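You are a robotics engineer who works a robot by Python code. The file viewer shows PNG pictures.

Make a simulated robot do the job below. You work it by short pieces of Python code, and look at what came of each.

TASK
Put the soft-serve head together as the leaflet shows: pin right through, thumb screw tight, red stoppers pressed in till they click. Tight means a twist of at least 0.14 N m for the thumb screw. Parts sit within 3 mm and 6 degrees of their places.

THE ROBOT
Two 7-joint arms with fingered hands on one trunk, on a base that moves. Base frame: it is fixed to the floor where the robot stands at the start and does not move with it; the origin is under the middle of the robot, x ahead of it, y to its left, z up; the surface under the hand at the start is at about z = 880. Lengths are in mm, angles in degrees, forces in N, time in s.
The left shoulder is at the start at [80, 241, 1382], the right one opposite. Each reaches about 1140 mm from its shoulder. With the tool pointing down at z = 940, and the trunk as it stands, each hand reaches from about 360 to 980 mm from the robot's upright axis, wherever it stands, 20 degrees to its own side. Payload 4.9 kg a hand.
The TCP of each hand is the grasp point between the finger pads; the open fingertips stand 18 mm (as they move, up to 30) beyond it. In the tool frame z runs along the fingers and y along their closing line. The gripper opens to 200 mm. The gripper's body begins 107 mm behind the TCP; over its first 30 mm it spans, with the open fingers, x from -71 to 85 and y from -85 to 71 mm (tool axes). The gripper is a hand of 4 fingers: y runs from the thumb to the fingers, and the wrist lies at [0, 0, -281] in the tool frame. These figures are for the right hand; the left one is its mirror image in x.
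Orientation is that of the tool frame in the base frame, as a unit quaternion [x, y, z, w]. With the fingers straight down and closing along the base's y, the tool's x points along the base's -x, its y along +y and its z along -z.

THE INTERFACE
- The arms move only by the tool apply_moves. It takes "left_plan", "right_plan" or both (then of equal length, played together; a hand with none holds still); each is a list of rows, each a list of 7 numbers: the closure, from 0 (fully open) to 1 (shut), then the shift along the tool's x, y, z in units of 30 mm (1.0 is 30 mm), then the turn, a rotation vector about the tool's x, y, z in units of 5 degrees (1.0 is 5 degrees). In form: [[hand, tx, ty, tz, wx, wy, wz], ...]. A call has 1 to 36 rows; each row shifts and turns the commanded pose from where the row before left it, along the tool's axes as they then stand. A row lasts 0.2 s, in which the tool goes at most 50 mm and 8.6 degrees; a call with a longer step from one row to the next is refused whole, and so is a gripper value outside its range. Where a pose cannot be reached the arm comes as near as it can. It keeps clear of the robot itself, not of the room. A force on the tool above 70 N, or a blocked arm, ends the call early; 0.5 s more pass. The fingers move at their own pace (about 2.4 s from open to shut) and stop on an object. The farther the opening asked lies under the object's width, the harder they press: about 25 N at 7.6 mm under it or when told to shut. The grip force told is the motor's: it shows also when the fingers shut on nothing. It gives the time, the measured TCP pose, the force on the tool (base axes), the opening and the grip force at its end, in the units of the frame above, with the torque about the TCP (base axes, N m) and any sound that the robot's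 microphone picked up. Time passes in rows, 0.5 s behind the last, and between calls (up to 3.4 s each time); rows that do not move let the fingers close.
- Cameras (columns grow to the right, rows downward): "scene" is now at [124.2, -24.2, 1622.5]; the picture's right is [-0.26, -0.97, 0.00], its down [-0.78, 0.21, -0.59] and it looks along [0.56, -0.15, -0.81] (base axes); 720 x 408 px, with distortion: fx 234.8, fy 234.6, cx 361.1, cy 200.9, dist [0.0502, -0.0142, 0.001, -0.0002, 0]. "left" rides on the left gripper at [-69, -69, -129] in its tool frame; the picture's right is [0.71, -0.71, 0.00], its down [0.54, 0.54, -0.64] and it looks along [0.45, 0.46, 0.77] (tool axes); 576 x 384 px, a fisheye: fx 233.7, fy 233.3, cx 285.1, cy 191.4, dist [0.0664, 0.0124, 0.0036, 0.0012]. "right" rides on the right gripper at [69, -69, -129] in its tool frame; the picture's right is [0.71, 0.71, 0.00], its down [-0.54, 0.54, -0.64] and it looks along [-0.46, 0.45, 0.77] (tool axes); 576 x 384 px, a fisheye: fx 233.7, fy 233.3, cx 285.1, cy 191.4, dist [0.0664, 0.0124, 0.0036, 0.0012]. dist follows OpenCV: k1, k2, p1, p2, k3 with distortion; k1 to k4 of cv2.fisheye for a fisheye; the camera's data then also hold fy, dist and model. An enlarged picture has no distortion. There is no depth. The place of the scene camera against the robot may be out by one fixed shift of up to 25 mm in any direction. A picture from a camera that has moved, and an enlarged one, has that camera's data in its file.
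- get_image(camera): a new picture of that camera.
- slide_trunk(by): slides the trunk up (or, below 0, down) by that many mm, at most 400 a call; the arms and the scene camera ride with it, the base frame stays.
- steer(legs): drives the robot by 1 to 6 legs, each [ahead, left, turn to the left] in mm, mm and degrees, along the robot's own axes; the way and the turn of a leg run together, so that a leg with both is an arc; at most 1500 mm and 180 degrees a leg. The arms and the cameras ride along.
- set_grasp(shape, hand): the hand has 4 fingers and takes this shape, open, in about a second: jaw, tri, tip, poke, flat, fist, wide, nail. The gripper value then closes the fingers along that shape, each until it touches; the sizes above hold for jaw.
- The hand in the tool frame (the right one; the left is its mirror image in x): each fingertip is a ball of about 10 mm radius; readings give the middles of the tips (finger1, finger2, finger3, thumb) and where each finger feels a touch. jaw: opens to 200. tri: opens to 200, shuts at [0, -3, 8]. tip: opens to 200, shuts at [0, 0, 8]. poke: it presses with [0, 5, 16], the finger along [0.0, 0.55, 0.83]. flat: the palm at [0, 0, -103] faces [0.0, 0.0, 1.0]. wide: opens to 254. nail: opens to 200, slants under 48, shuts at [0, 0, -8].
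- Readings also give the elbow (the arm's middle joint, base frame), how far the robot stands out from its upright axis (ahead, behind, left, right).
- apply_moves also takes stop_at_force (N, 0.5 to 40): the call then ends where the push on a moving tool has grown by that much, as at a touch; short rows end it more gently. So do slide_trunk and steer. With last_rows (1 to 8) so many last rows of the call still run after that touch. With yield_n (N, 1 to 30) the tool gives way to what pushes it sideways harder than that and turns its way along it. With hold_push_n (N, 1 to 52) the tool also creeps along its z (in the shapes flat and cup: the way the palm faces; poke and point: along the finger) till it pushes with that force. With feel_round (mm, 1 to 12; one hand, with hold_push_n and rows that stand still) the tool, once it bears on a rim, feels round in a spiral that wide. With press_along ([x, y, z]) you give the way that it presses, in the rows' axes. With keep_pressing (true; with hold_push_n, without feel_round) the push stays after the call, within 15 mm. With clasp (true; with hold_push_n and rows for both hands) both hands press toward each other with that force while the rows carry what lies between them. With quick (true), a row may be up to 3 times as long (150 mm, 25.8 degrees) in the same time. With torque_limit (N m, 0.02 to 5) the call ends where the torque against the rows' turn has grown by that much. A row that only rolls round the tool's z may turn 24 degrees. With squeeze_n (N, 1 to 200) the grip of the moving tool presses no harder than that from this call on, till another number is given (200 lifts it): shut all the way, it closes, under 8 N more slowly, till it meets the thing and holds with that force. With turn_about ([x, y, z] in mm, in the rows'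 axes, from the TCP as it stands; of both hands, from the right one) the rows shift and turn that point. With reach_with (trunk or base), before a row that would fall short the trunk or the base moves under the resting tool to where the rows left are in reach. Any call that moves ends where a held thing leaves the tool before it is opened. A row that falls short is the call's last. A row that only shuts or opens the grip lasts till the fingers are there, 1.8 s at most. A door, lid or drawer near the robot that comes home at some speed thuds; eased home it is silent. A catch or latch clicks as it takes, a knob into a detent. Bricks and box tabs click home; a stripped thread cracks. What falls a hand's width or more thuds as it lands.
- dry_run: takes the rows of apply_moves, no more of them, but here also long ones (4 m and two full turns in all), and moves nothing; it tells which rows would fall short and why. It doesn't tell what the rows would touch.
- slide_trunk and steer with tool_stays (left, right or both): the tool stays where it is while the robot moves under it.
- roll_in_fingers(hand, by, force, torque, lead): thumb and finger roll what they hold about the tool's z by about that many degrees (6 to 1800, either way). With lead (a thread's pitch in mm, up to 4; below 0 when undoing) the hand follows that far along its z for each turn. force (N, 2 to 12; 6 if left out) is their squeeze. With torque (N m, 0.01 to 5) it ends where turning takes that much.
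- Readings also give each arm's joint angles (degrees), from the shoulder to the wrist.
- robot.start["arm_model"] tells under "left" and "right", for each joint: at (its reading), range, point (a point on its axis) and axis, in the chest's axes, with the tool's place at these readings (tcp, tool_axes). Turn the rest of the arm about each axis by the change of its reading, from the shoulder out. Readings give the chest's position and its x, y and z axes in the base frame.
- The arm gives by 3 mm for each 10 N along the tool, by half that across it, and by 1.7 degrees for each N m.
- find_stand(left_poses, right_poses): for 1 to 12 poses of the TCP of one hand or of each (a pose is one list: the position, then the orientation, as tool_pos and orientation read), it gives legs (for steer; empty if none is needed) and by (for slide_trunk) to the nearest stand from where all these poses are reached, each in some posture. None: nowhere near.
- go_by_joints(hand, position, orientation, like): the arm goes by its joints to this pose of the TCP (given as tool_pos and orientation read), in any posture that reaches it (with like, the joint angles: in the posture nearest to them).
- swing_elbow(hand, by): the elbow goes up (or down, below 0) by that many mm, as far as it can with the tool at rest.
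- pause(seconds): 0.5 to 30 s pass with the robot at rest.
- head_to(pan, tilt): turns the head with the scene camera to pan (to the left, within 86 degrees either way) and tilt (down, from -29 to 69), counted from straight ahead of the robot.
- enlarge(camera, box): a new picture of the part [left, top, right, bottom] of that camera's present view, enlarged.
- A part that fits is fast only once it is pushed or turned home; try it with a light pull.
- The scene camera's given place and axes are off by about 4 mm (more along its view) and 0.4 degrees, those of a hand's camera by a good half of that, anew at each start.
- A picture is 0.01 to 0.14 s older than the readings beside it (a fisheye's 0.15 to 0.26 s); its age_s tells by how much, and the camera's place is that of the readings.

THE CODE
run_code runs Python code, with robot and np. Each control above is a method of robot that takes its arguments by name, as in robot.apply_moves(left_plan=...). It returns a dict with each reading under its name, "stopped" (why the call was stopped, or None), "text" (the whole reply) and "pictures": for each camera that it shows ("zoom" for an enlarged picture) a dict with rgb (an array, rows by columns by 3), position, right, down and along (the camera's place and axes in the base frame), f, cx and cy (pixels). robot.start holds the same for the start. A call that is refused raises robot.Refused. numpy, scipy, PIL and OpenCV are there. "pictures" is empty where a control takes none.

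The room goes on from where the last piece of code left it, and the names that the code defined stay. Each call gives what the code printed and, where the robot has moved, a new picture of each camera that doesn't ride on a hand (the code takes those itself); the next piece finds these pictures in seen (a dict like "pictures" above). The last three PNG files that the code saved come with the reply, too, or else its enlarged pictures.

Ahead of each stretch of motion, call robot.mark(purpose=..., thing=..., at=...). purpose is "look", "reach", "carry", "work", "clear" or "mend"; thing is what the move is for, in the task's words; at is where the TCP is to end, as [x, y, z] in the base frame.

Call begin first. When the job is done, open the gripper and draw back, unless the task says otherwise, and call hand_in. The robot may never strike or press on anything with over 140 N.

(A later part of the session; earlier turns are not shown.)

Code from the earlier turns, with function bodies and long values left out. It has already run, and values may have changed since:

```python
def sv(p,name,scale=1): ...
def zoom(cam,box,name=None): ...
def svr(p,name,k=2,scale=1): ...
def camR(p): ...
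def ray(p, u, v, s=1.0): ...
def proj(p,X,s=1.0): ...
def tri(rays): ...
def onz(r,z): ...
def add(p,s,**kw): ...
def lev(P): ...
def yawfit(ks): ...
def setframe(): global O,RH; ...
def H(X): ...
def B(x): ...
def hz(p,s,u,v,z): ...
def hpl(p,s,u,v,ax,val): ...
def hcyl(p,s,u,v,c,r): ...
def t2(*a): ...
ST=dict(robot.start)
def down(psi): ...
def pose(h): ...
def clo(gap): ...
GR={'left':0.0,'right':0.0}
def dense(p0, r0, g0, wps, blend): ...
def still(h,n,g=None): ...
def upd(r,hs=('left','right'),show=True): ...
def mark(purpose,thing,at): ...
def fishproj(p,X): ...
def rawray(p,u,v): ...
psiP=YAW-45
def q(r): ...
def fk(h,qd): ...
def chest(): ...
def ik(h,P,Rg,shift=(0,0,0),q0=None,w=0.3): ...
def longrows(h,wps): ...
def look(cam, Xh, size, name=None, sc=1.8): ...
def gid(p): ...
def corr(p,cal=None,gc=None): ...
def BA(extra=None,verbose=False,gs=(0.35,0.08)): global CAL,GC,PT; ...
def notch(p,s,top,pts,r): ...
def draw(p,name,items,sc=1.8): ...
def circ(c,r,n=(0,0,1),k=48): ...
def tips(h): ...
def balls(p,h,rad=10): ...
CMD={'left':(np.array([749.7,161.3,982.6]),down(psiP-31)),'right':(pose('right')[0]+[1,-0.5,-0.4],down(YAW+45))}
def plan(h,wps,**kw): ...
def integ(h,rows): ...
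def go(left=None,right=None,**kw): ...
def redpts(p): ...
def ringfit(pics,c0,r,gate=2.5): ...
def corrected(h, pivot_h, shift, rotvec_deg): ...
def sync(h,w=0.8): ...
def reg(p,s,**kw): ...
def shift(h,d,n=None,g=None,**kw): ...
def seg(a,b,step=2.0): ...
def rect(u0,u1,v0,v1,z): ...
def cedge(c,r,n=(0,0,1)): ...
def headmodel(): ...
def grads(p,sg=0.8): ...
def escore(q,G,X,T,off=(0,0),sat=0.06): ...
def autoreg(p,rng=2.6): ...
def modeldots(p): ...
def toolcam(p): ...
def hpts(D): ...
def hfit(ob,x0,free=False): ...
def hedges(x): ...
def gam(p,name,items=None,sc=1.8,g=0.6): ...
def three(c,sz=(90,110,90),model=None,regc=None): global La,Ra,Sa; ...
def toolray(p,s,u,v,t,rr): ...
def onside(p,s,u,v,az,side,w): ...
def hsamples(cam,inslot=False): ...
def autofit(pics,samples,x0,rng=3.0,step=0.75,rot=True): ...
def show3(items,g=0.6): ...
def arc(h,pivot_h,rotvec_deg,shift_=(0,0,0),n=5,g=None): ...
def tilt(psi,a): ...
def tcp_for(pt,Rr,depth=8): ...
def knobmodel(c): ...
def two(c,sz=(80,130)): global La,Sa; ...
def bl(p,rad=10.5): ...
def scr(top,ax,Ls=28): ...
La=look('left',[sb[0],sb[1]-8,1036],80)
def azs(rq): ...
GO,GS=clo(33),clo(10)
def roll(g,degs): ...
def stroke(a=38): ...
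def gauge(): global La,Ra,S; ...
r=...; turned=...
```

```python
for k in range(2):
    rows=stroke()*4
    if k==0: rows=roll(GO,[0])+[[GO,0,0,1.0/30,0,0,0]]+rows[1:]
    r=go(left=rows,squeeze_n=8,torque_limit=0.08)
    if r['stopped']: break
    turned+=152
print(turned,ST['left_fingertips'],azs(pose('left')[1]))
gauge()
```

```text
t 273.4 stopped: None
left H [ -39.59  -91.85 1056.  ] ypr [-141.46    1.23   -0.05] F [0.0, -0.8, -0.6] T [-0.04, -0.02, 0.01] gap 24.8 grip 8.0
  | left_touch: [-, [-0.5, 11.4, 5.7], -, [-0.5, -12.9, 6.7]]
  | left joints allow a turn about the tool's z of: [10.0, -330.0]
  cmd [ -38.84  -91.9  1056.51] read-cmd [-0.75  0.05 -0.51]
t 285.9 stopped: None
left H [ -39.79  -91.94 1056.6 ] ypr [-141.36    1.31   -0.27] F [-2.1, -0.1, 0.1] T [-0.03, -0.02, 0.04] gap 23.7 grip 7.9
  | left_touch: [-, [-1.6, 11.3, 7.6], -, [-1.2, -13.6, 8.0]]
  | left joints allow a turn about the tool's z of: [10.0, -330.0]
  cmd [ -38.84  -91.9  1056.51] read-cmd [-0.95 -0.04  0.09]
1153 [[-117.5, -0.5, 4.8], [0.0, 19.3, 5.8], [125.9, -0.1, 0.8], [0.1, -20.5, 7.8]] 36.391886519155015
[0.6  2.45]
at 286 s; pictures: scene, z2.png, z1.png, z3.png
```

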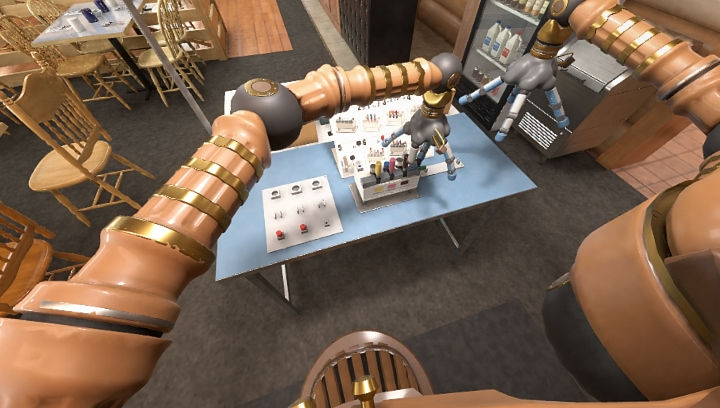

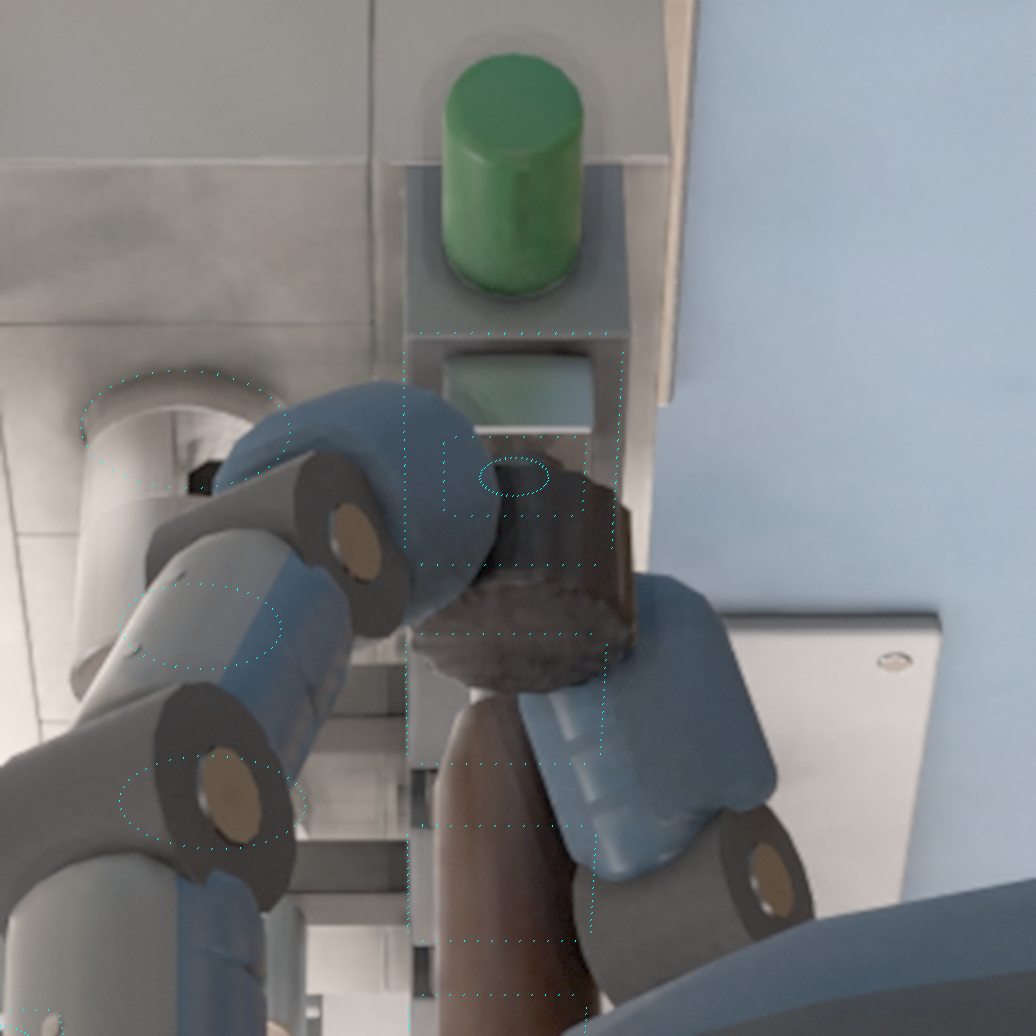

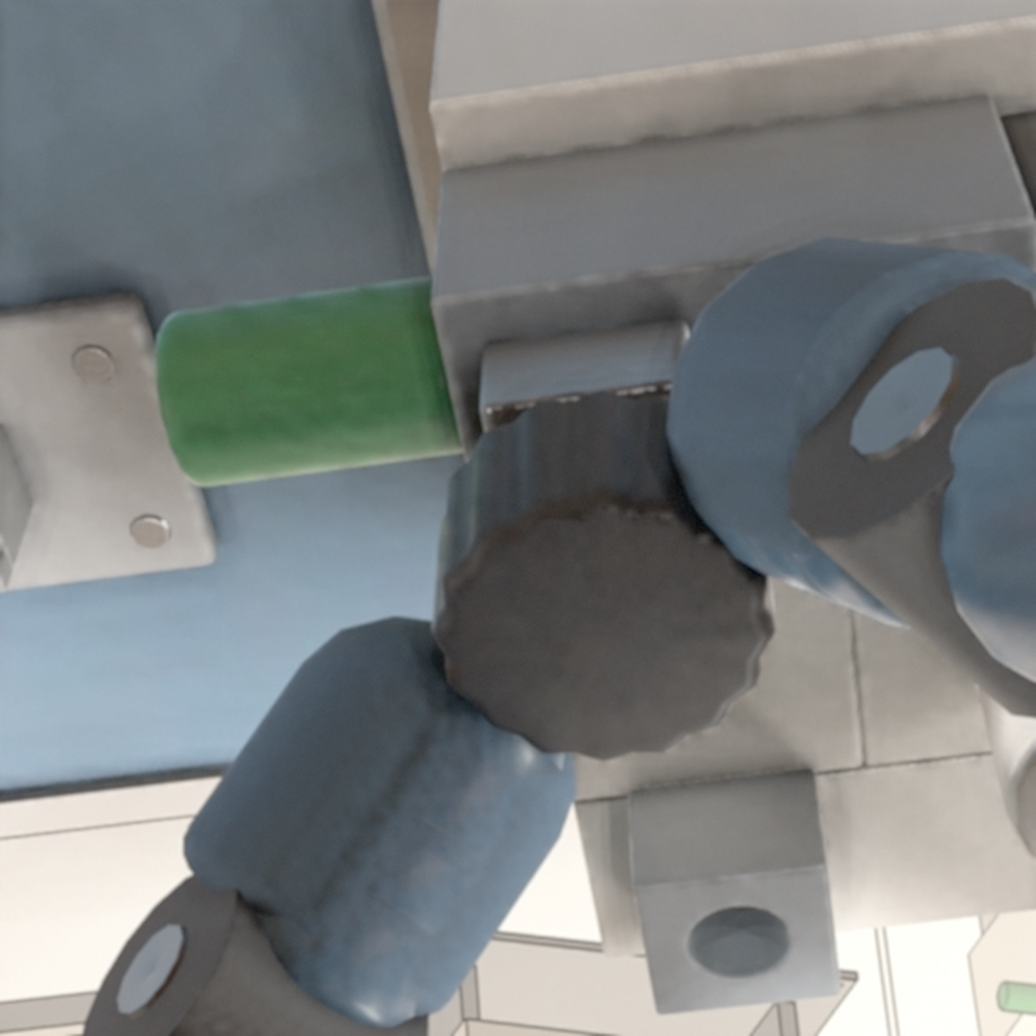

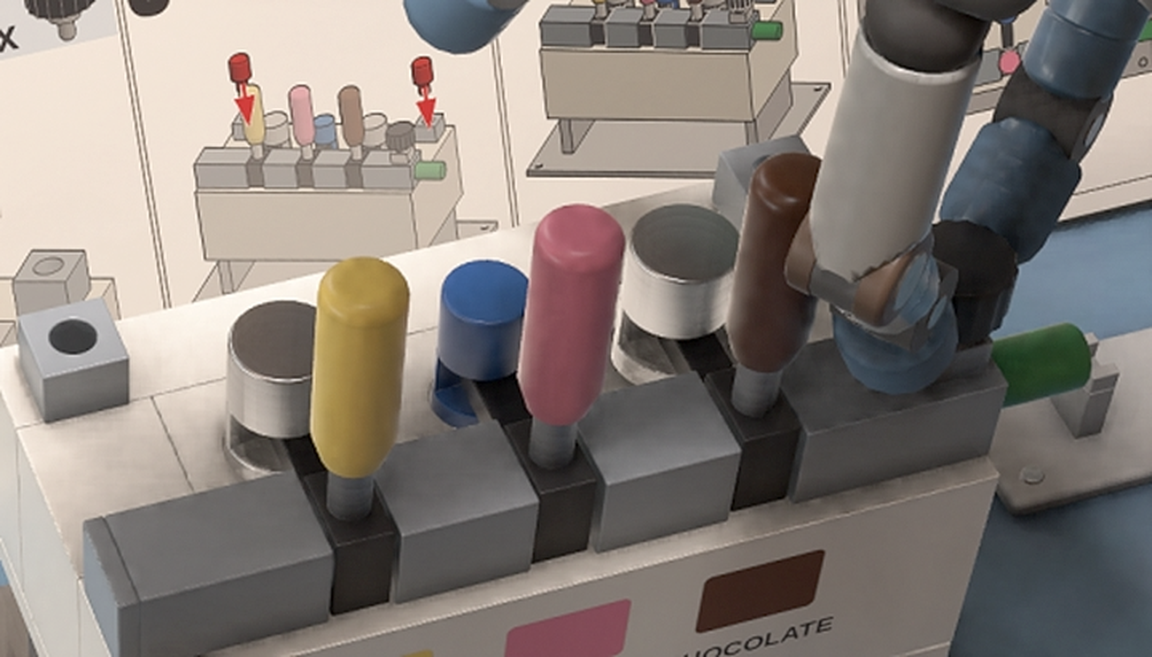

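```python
for k in range(2):
    r=go(left=stroke()*4,squeeze_n=8,torque_limit=0.08)
    if r['stopped']: break
    turned+=152
print(turned,ST['left_fingertips'],azs(pose('left')[1]))
gauge()
```

```text
t 298.6 stopped: None
left H [ -41.09  -91.79 1057.3 ] ypr [-141.46    1.12   -0.09] F [-1.2, -0.5, 0.7] T [0.01, 0.0, 0.02] gap 23.7 grip 7.7
  | left_touch: [-, [0.8, 11.7, 5.5], -, [-0.7, -13.2, 8.2]]
  | left joints allow a turn about the tool's z of: [10.0, -330.0]
  cmd [ -38.84  -91.9  1056.51] read-cmd [-2.25  0.11  0.79]
t 311.2 stopped: None
left H [ -39.35  -90.86 1056.4 ] ypr [-141.21    1.2    -0.31] F [1.2, 3.2, 0.4] T [-0.02, -0.01, 0.08] gap 24.3 grip 8.4
  | left_touch: [-, [1.4, 10.7, 5.9], -, [-1.9, -12.6, 6.9]]
  | left joints allow a turn about the tool's z of: [10.0, -330.0]
  cmd [ -38.84  -91.9  1056.51] read-cmd [-0.51  1.04 -0.11]
1457 [[-126.1, 0.6, 2.4], [2.9, 18.4, 6.1], [124.8, 0.6, 3.6], [-0.3, -19.8, 6.7]] 36.537846783897365
[-0.25  2.  ]
at 311 s; pictures: scene, z2.png, z1.png, z3.png
```

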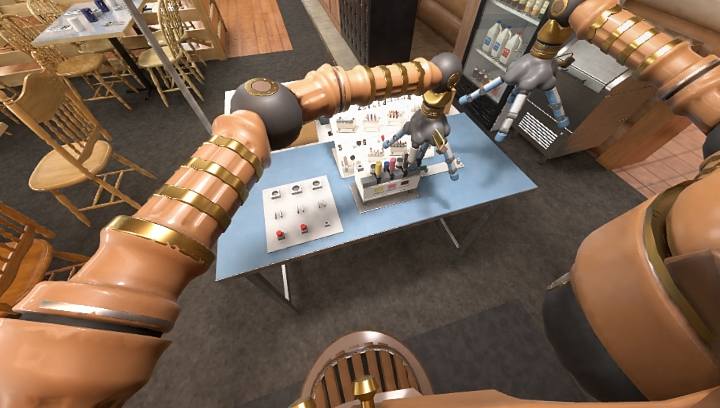

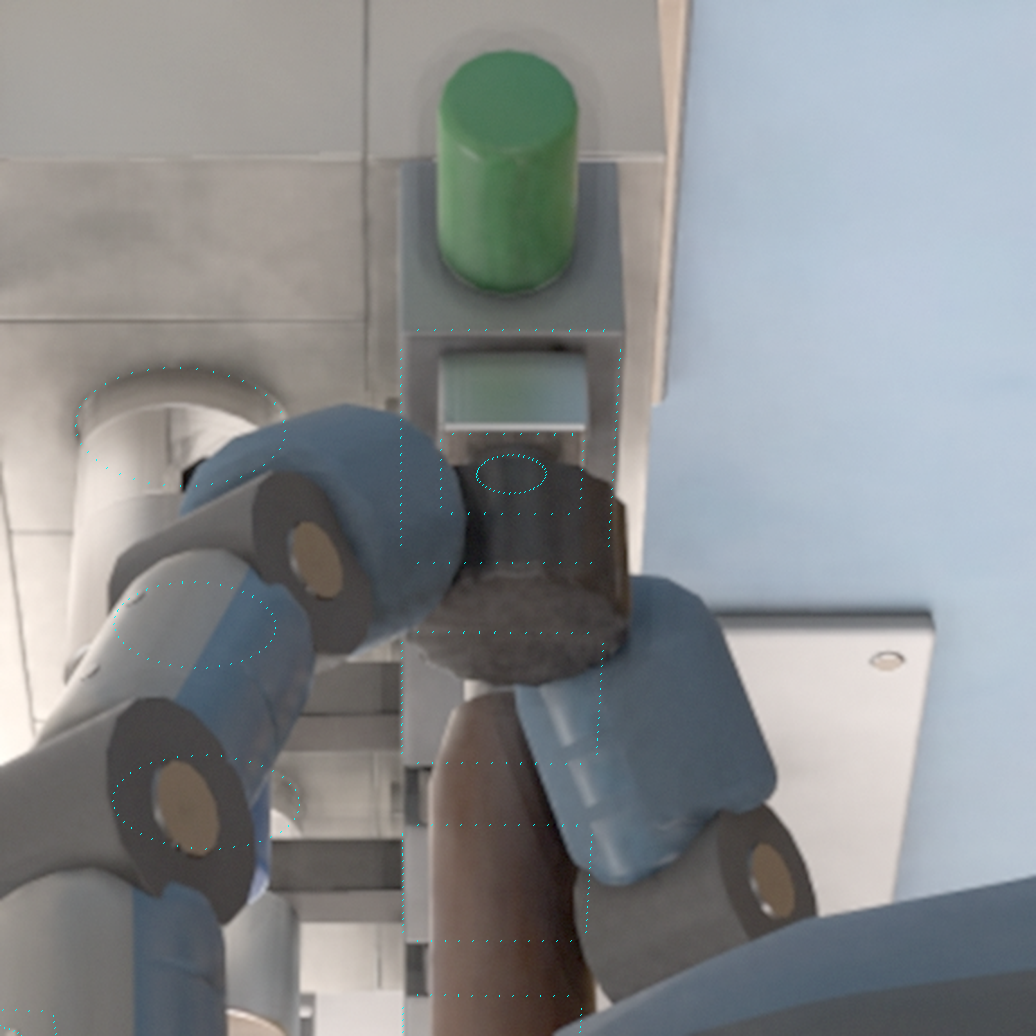

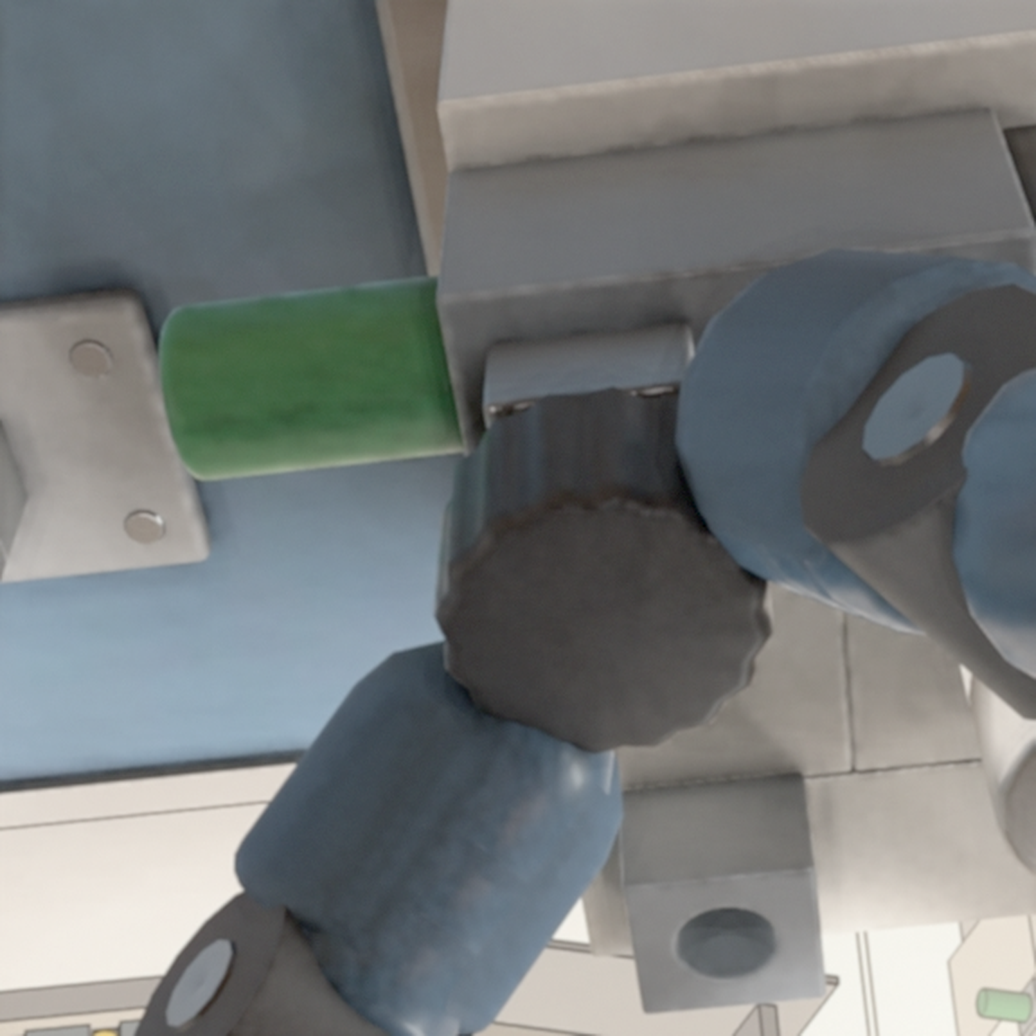

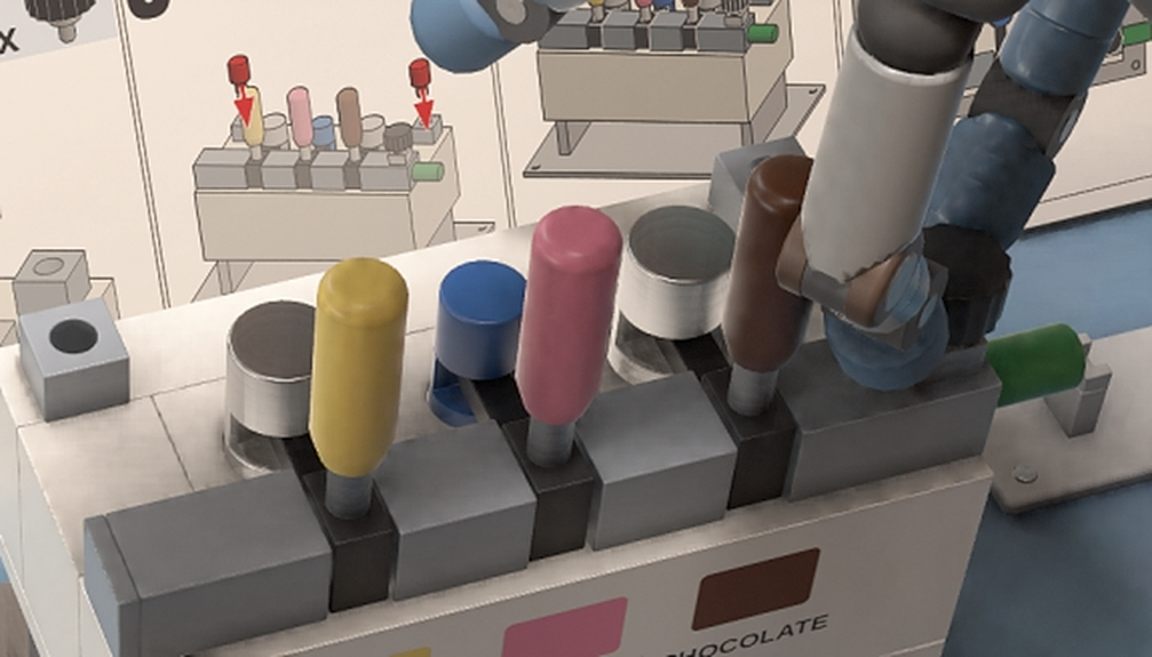

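```python
rows=roll(GO,[0])+[[GO,0,0,2/30,0,0,-8/5],[GO,0,0,2/30,0,0,-8/5],[GO,0,0,0,0,0,-8/5]]+roll(GS,[0,0])
r=go(left=rows,squeeze_n=24)
print(ST['left_fingertips'],azs(pose('left')[1]))
r=go(left=roll(GS,[2]*12),squeeze_n=24,torque_limit=0.2)
print(ST['left_fingertips'],azs(pose('left')[1]))
gauge()
```

```text
t 314.3 stopped: None
left H [ -39.26  -91.06 1049.5 ] ypr [-117.23    1.22    0.21] F [-1.9, 2.3, -0.5] T [0.03, 0.01, 0.0] gap 26.9 grip 23.8
  | left_mean force: [-1.85, 1.56, 0.07]
  | left_touch: [-, [-1.2, 11.1, 5.8], -, [-0.2, -13.1, 6.8]]
  | right_mean force: [0.02, 0.07, -0.19]
  | left joints allow a turn about the tool's z of: [40.0, -300.0]
  cmd [ -38.79  -91.82 1052.51] read-cmd [-0.47  0.75 -3.01]
[[-127.7, 0.0, 0.7], [-0.5, 18.2, 4.7], [128.1, -0.2, 0.7], [0.8, -20.3, 6.9]] 60.52443051463794
t 318.8 stopped: None
left H [ -38.61  -92.29 1051.2 ] ypr [-140.74    1.06   -0.59] F [-2.3, -0.4, 0.2] T [0.03, 0.01, 0.2] gap 25.7 grip 24.1
  | left_touch: [-, [0.2, 11.3, 5.5], -, [-1.4, -12.8, 7.3]]
  | left joints allow a turn about the tool's z of: [10.0, -330.0]
  cmd [ -38.79  -91.82 1052.51] read-cmd [ 0.19 -0.47 -1.31]
[[-115.9, 0.3, 6.4], [0.3, 16.7, 6.1], [115.7, 0.1, 6.2], [0.2, -19.8, 7.1]] 37.005893187390015
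[-1.4  3.6]
at 319 s; pictures: scene, z2.png, z1.png, z3.png
```

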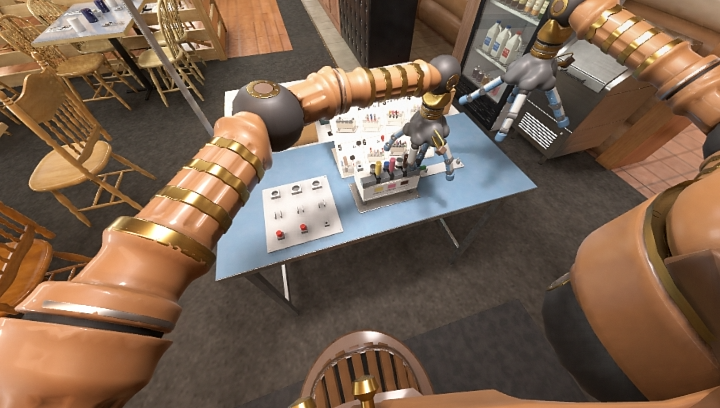

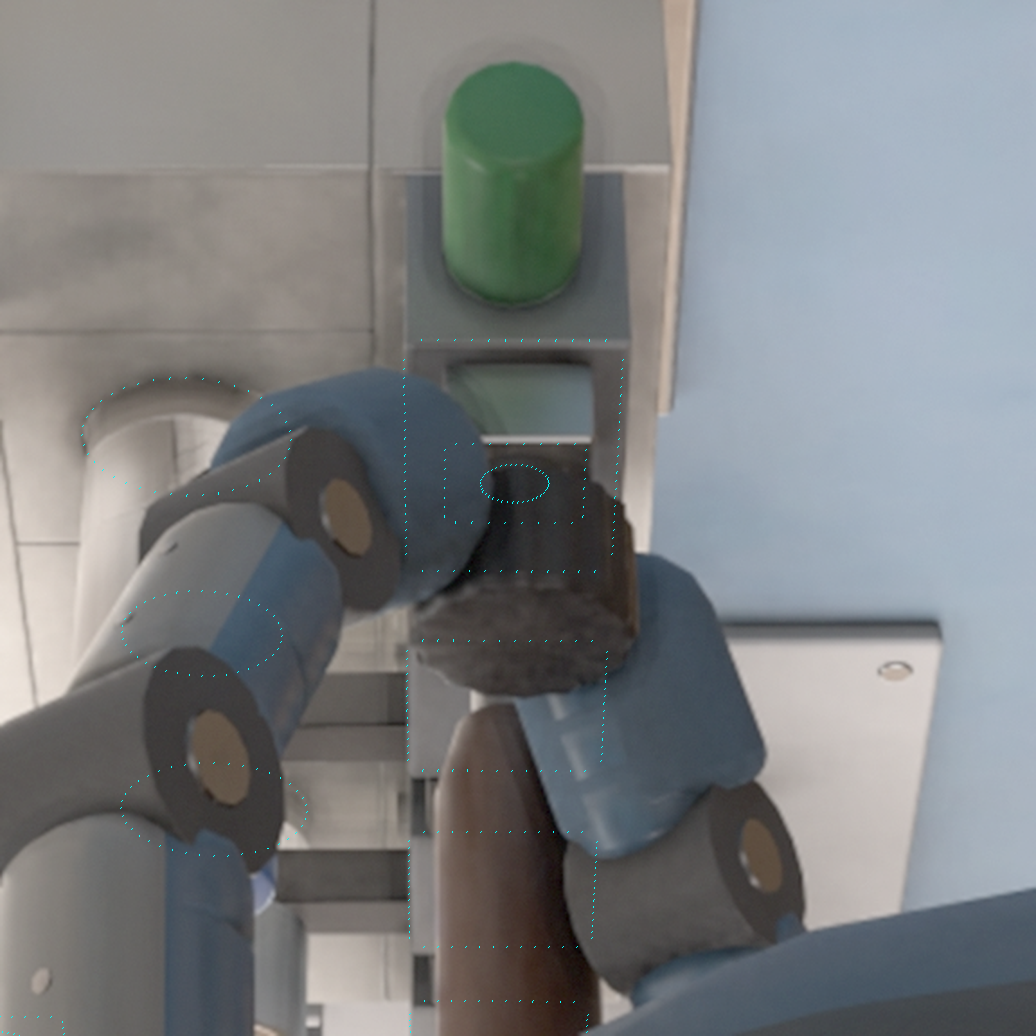

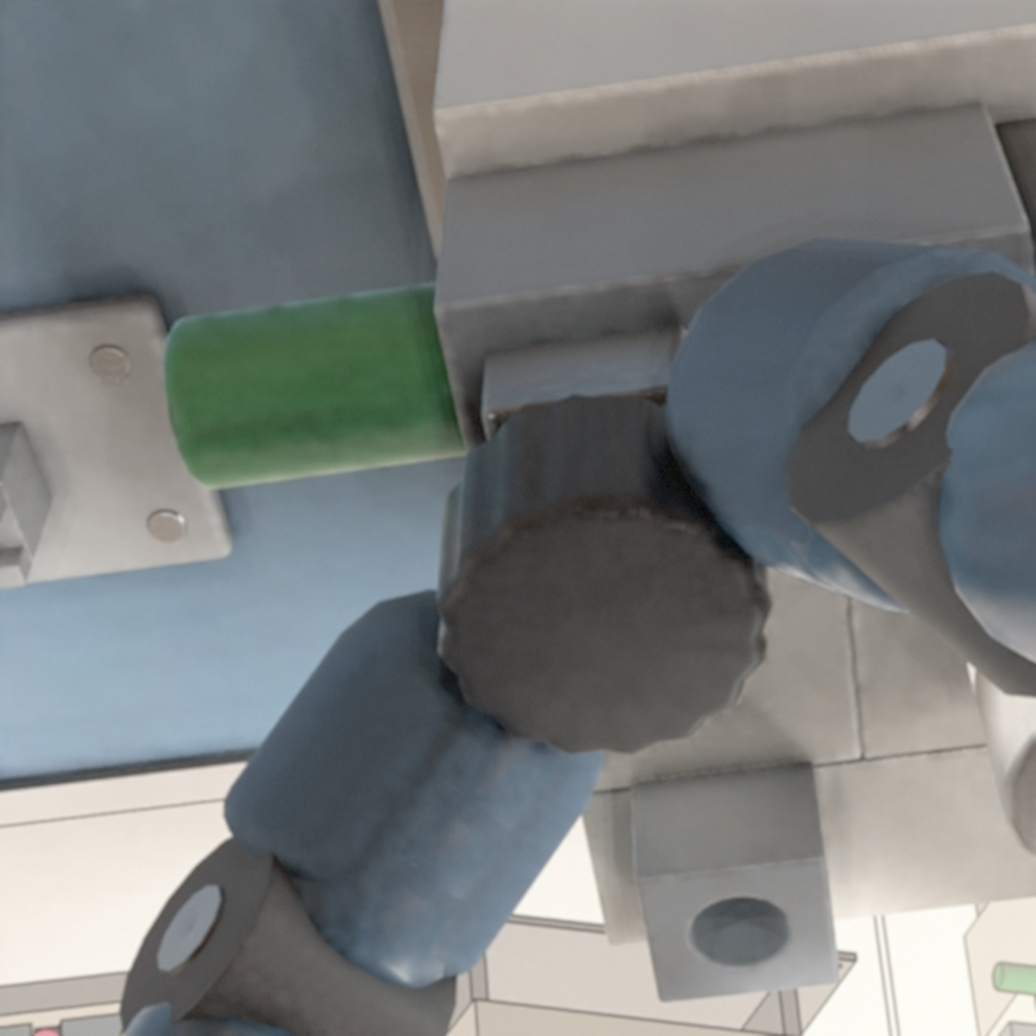

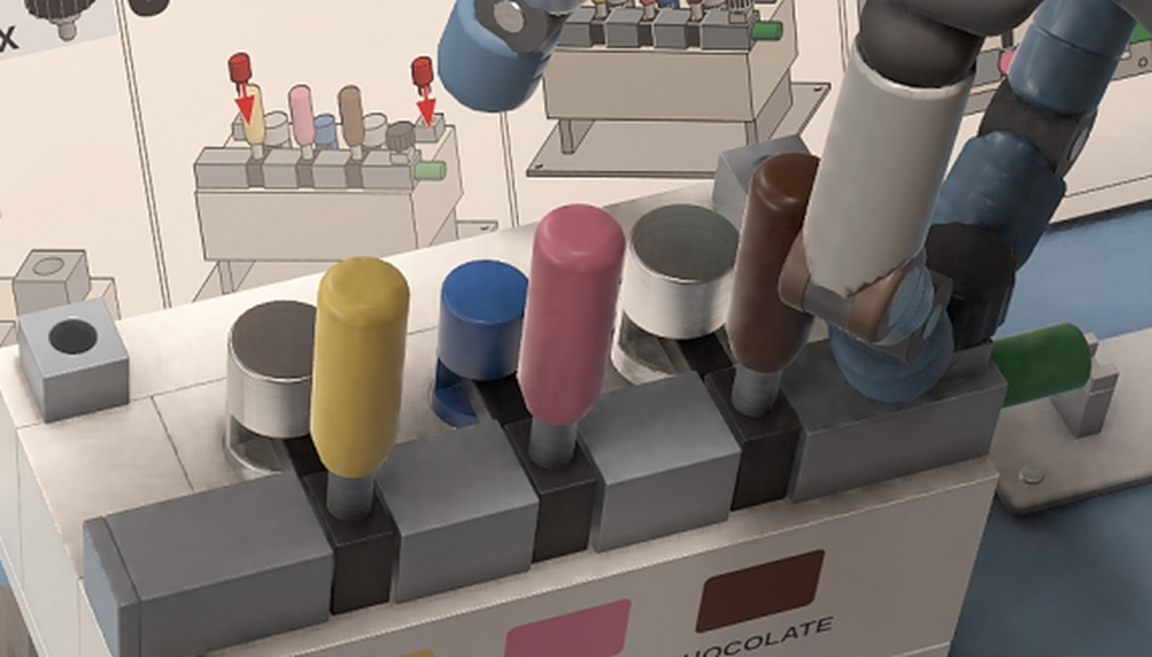

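```python
T=[]
for k in range(5):
    r=robot.pause(seconds=0.5); T.append(r['left_torque']+r['left_force'])
print(np.array(T),np.mean(T,0)); upd(r,['left'])
```

```text
[[ 0.01  0.05  0.22 -3.    0.9   0.5 ]
 [-0.01  0.06  0.22 -2.2   1.4   0.8 ]
 [ 0.02  0.03  0.21 -2.8   0.1   0.5 ]
 [ 0.04  0.01  0.21 -2.4   1.5  -0.1 ]
 [ 0.   -0.01  0.2  -2.   -0.7   0.8 ]] [ 0.01  0.03  0.21 -2.48  0.64  0.5 ]
t 321.4 stopped: None
left H [ -38.3  -92.  1051.2] ypr [-140.74    1.06   -0.59] F [-2.0, -0.7, 0.8] T [0.0, -0.01, 0.2] gap 26.1 grip 24.1
  | left_mean force: [-2.92, 0.54, 0.08]
  | left_touch: [-, [-1.5, 11.4, 6.4], -, [-1.0, -12.5, 6.5]]
  | right_mean force: [0.18, -0.28, 0.06]
at 321 s; pictures: scene
```

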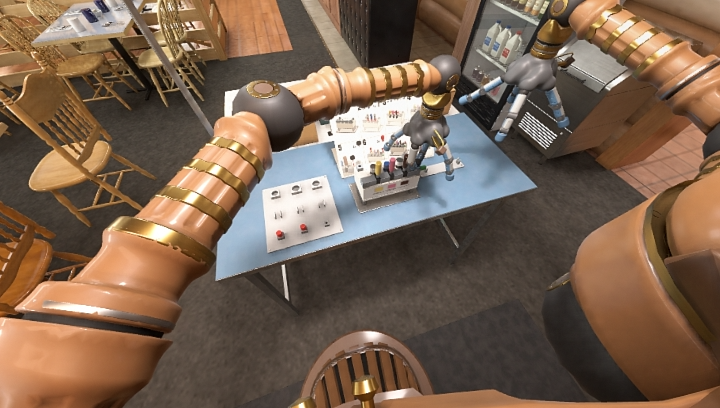

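```python
st2=H(PT['st2']); st1=H(PT['st1']); print(st2,st1)
c=H(CMD['left'][0])
rows=roll(GO,[0]); GR['left']=GO
E=B([st2[0],st2[1]+1,985])
rows+=plan('left',[(B([c[0],c[1]-2,1128]),down(-128),clo(40)),(B([-62,130,1128]),down(psiP-15),clo(60)),(E,down(psiP),clo(60))],blend=30)
print(len(rows)); d=robot.dry_run(left_plan=rows)['text']; print(d[:100])
for i in range(1,len(rows)+1):
    p,rq=integ('left',rows[:i]); print(np.round(H(p)),round(azs(rq)),np.round(H(p+rq.apply([146,0,-13]))),np.round(H(p+rq.apply([-146,0,-13]))))
```

```text
[-84.51 329.66 917.07] [-84.4  410.14 917.44]
21
every row is in reach
left fingertips at the last pose, as now bent (base frame): [[645.0, -5.0, 979
[ -39.  -92. 1053.] 36 [  79.   -6. 1069.] [-157. -179. 1062.]
[ -39.  -92. 1061.] 38 [  76.   -3. 1077.] [-154. -182. 1071.]
[ -39.  -93. 1081.] 41 [  71.    4. 1096.] [-148. -189. 1092.]
[ -39.  -92. 1110.] 47 [  61.   14. 1124.] [-139. -199. 1123.]
[ -40.  -79. 1128.] 54 [  45.   39. 1141.] [-126. -198. 1141.]
[ -43.  -55. 1128.] 62 [  26.   73. 1141.] [-112. -184. 1141.]
[ -45.  -31. 1128.] 69 [   6.  106. 1141.] [ -96. -168. 1141.]
[ -48.   -7. 1128.] 77 [ -15.  135. 1141.] [ -80. -149. 1141.]
[ -50.   17. 1128.] 85 [ -37.  163. 1141.] [ -64. -128. 1141.]
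[ -53.   42. 1128.] 92 [ -59.  187. 1141.] [ -47. -104. 1141.]
[ -55.   66. 1128.] 100 [ -81.  210. 1141.] [ -30.  -78. 1141.]
[ -58.   90. 1128.] 108 [-102.  229. 1141.] [ -14.  -49. 1141.]
[ -60.  114. 1128.] 115 [-122.  246. 1141.] [   2.  -18. 1141.]
[ -64.  145. 1117.] 121 [-139.  270. 1130.] [  12.   20. 1130.]
[ -68.  180. 1092.] 124 [-149.  301. 1105.] [  14.   59. 1105.]
[ -71.  214. 1068.] 126 [-158.  332. 1081.] [  15.   97. 1081.]
[ -75.  249. 1043.] 129 [-167.  362. 1056.] [  17.  136. 1056.]
[ -79.  282. 1019.] 131 [-176.  392. 1032.] [  18.  173. 1032.]
[ -82.  308. 1001.] 133 [-182.  414. 1014.] [  18.  201. 1014.]
[-84. 324. 990.] 135 [-186.  428. 1003.] [  19.  220. 1003.]
[-85. 331. 985.] 135 [-188.  434.  998.] [ 19. 228. 998.]
at 321 s; pictures: scene
```

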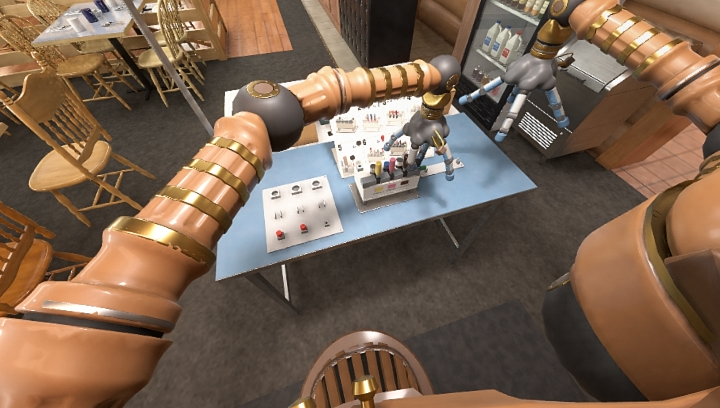

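```python
mark('clear','thumb screw',pose('left')[0])
r=go(left=rows[:1],squeeze_n=200)
mark('reach','red stopper',B([st2[0],st2[1],920]))
r=go(left=rows[1:])
r=robot.set_grasp(shape='jaw',hand='left'); upd(r,['left']); GR['left']=0.0
La=look('left',[st2[0],st2[1],905],70); Sa=look('scene',[st2[0],st2[1]+40,905],150)
gam(La,'z1.png',[],1.8,0.7); gam(Sa,'z2.png',[],1.6,0.8)
S=look('scene',[-25,-10,1045],260); print(autoreg(S,3)); gam(S,'z3.png',[],1.6,0.8)
```

```text
t 322.7 stopped: None
left H [ -38.36  -91.   1052.  ] ypr [-141.11    1.17   -0.56] F [-0.6, 0.5, 0.9] T [0.0, 0.04, 0.02] gap 32.8 grip 0.0
  | left_mean force: [-0.35, 0.07, -0.73]
  | right_mean force: [-0.02, 0.03, 0.06]
  | left joints allow a turn about the tool's z of: [10.0, -330.0]
  cmd [ -38.79  -91.82 1052.51] read-cmd [ 0.44  0.82 -0.51]
t 327.1 stopped: None
left H [-85.24 330.67 981.3 ] ypr [-42.71  -0.3   -0.13] F [0.1, 0.9, -0.2] T [0.0, 0.01, 0.02] gap 61.3 grip 0.0
  | left joints allow a turn about the tool's z of: [120.0, -230.0]
  cmd [-84.51 330.66 985.  ] read-cmd [-0.73  0.01 -3.7 ]
t 328.0 stopped: None
left H [-85.15 330.36 981.5 ] ypr [-42.71  -0.3   -0.13] F [-0.7, 0.7, 0.2] T [-0.01, 0.02, 0.05] gap 188.8 grip 0.0
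[0.1 0.2]
at 328 s; pictures: scene, z1.png, z2.png, z3.png
```

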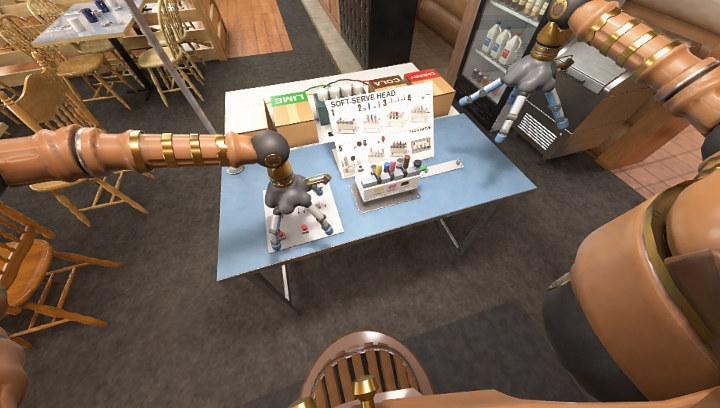

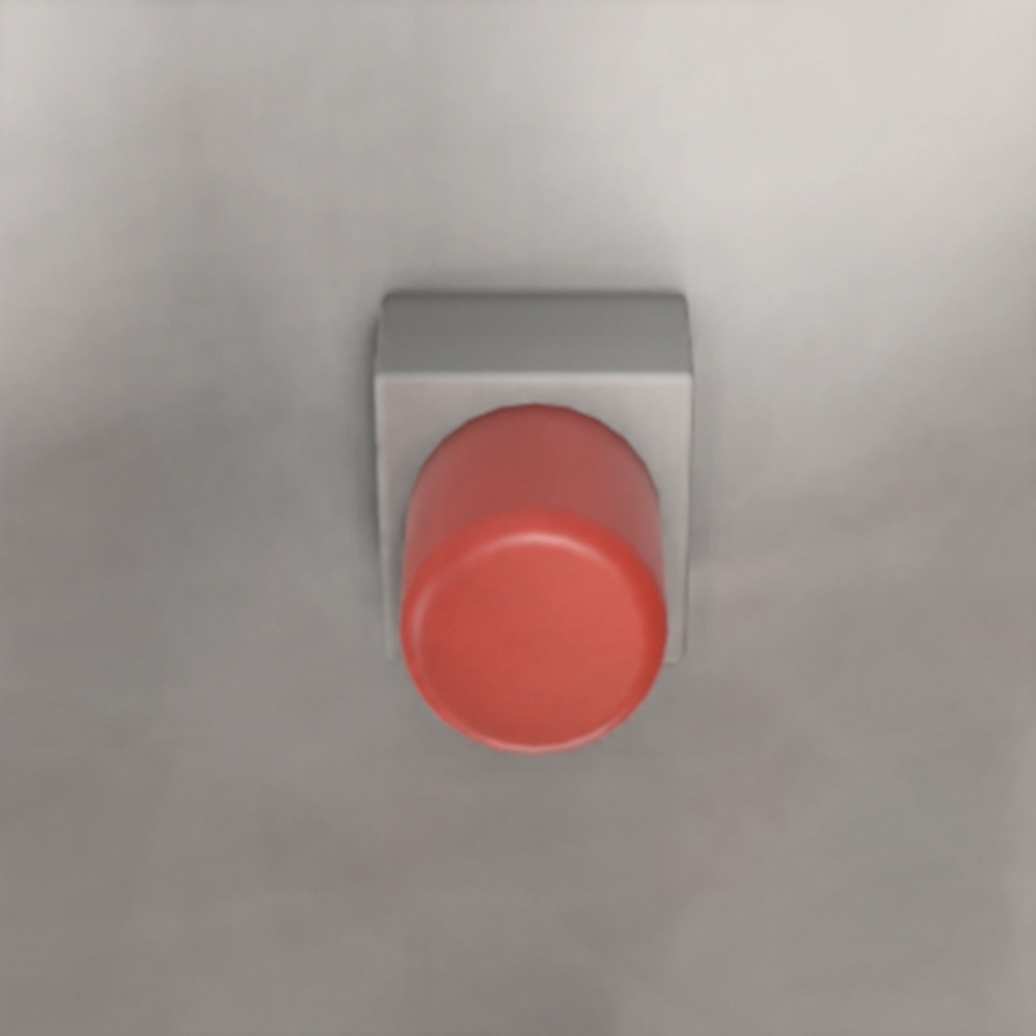

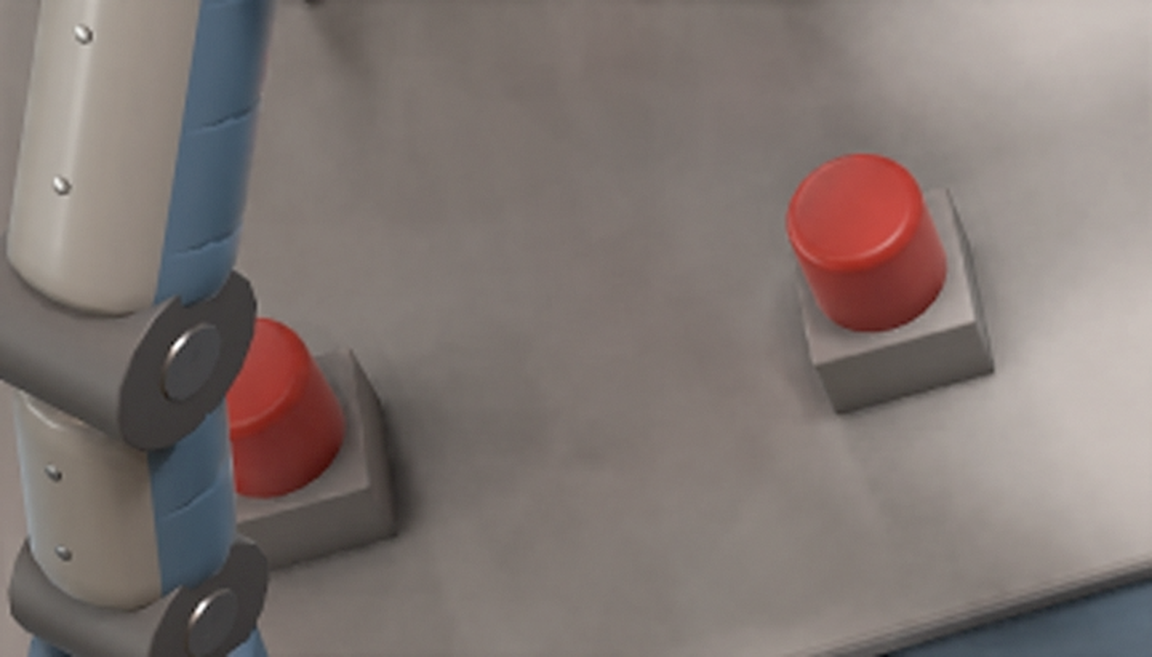

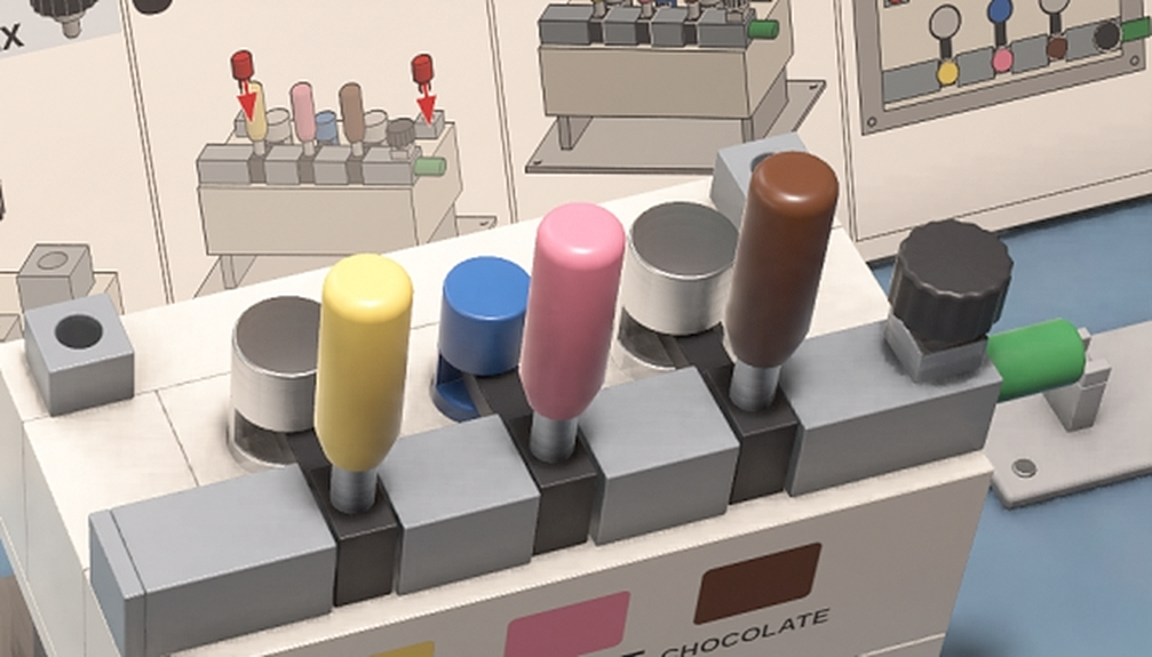

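```python
tp,e=t2((La,1.8,534,634),(Sa,1.6,855,211)); print(tp,e)
print('holder top',t2((La,1.8,693,373),(Sa,1.6,977,320)),'foot',t2((La,1.8,687,293),(Sa,1.6,994,373)))
print('width',hz(La,1.8,401,630,tp[2]-1)-hz(La,1.8,667,630,tp[2]-1), 'holder',hz(La,1.8,375,373,900)-hz(La,1.8,693,373,900))
print('cap bottom',hpl(La,1.8,534,404,1,tp[1]-9))
Lt=toolcam(La); t,rq=La['tool']; X=onz(ray(Lt,534,634,1.8),tp[2]); print(H(X)-H(t), tp-H(t))
```

```text
[-85.63 329.68 919.13] [0.03, 0.03]
holder top (array([-96.47, 318.74, 902.34]), [0.16, 0.16]) foot (array([-96.56, 319.09, 887.8 ]), [0.03, 0.03])
width [17.62  0.03  0.  ] holder [21.82  0.04  0.  ]
cap bottom [-85.62 320.68 903.35]
[  1.11   2.89 -62.37] [ -0.48  -0.68 -62.37]
at 328 s; pictures: none, as the robot has not moved
```

```python
d=np.array([0,0.2,-59.8])
mark('reach','red stopper',pose('left')[0]+RH@d)
rows=shift('left',d,n=10)
for i,r_ in enumerate(rows): r_[0]=clo(max(34,200-19*(i+1)))
r=go(left=rows); print(ST['left_fingertips'])
La=look('left',[st2[0],st2[1],912],70); Sa=look('scene',[st2[0],st2[1],912],110)
gam(La,'z1.png',balls(La,'left'),1.8,0.7); gam(Sa,'z2.png',balls(Sa,'left'),1.6,0.8)
```

```text
t 330.7 stopped: None
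left H [-88.32 331.19 923.3 ] ypr [-42.71  -0.3   -0.13] F [-0.6, 0.1, -0.5] T [-0.01, 0.0, -0.03] gap 49.6 grip 0.1
  | left joints allow a turn about the tool's z of: [120.0, -240.0]
  cmd [-84.51 330.86 925.2 ] read-cmd [-3.81  0.33 -1.9 ]
[[-32.1, 0.1, 9.5], [-0.5, 29.7, 8.6], [31.2, -0.7, 8.3], [0.0, -41.3, 8.7]]
at 331 s; pictures: scene, z1.png, z2.png
```

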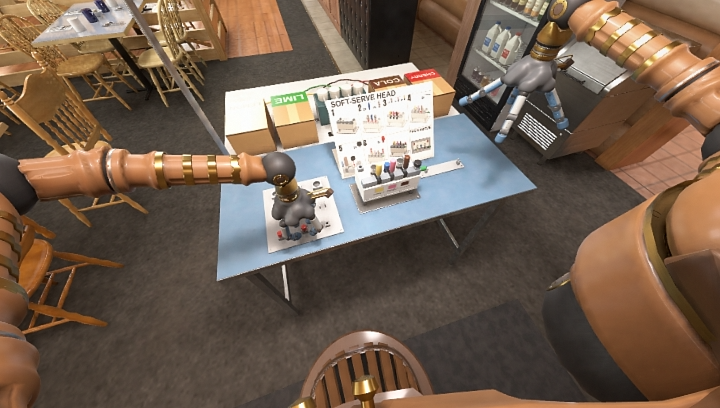

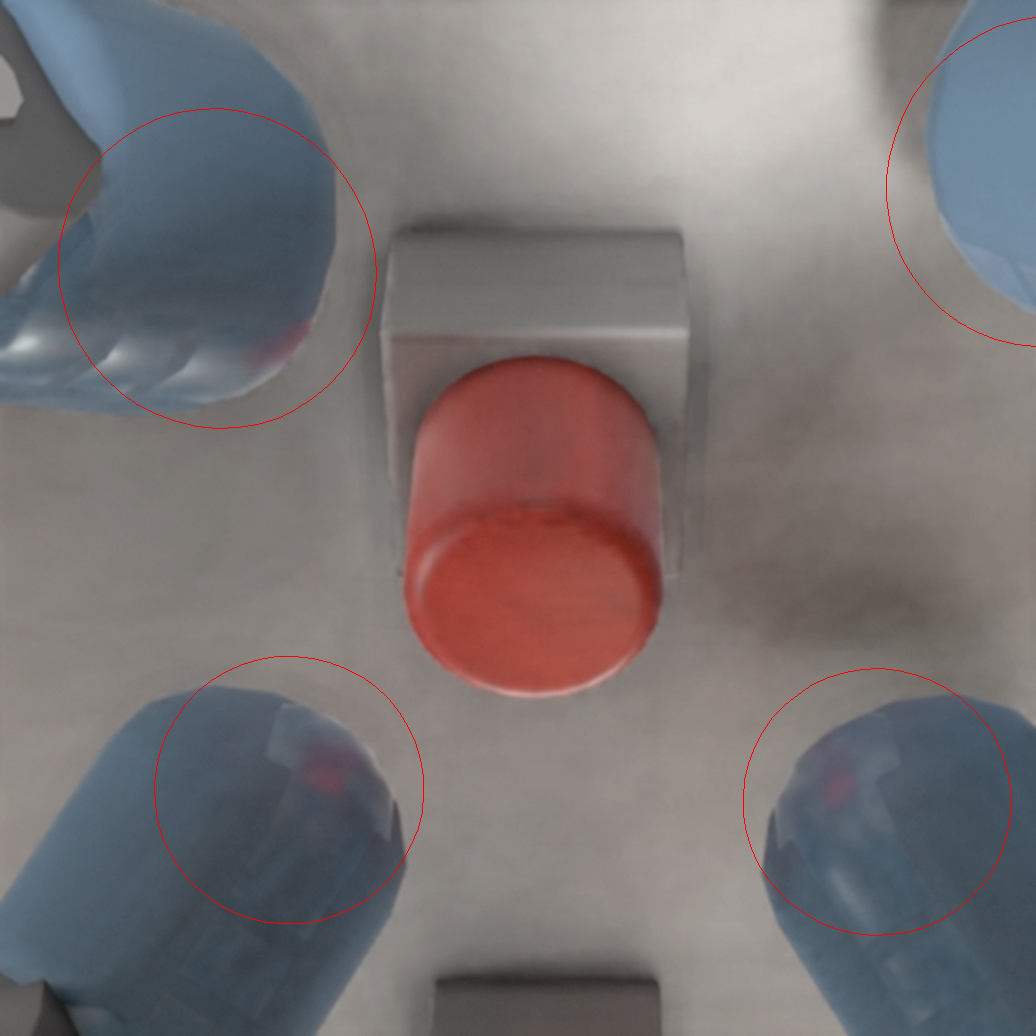

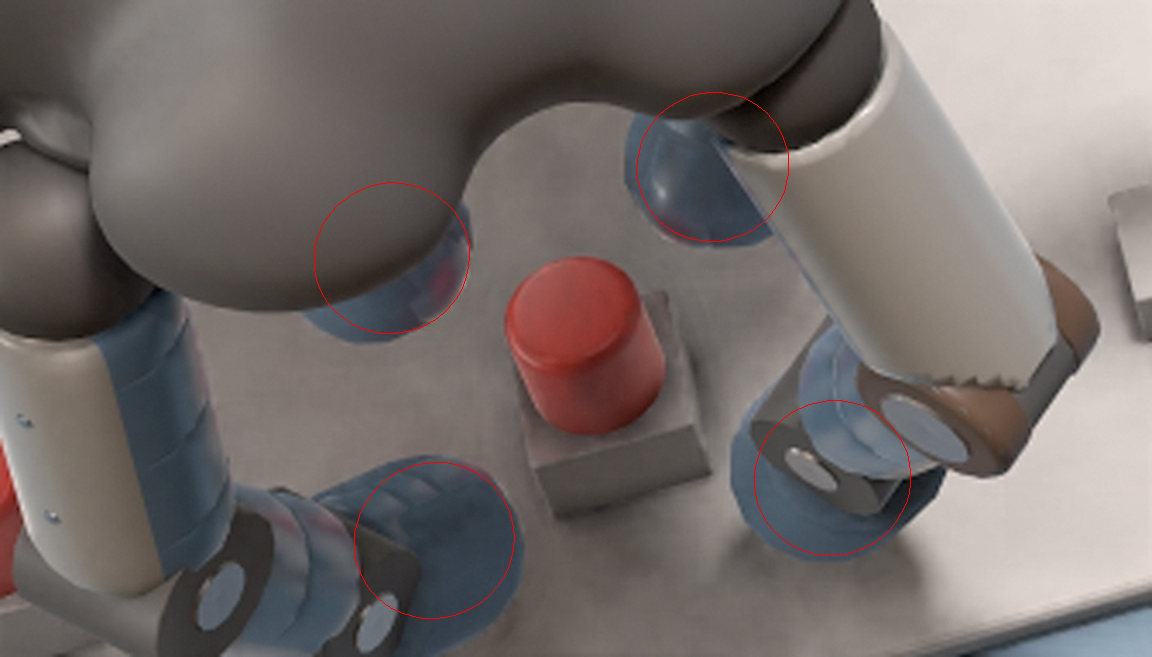

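```python
La=look('left',[st2[0],st2[1],912],80); Sa=look('scene',[st2[0],st2[1],912],110)
def redtop(p,s): pass
gam(La,'z1.png',[],1.8,0.7); gam(Sa,'z2.png',[],1.6,0.8)
```

```text
at 331 s; pictures: z1.png, z2.png
```

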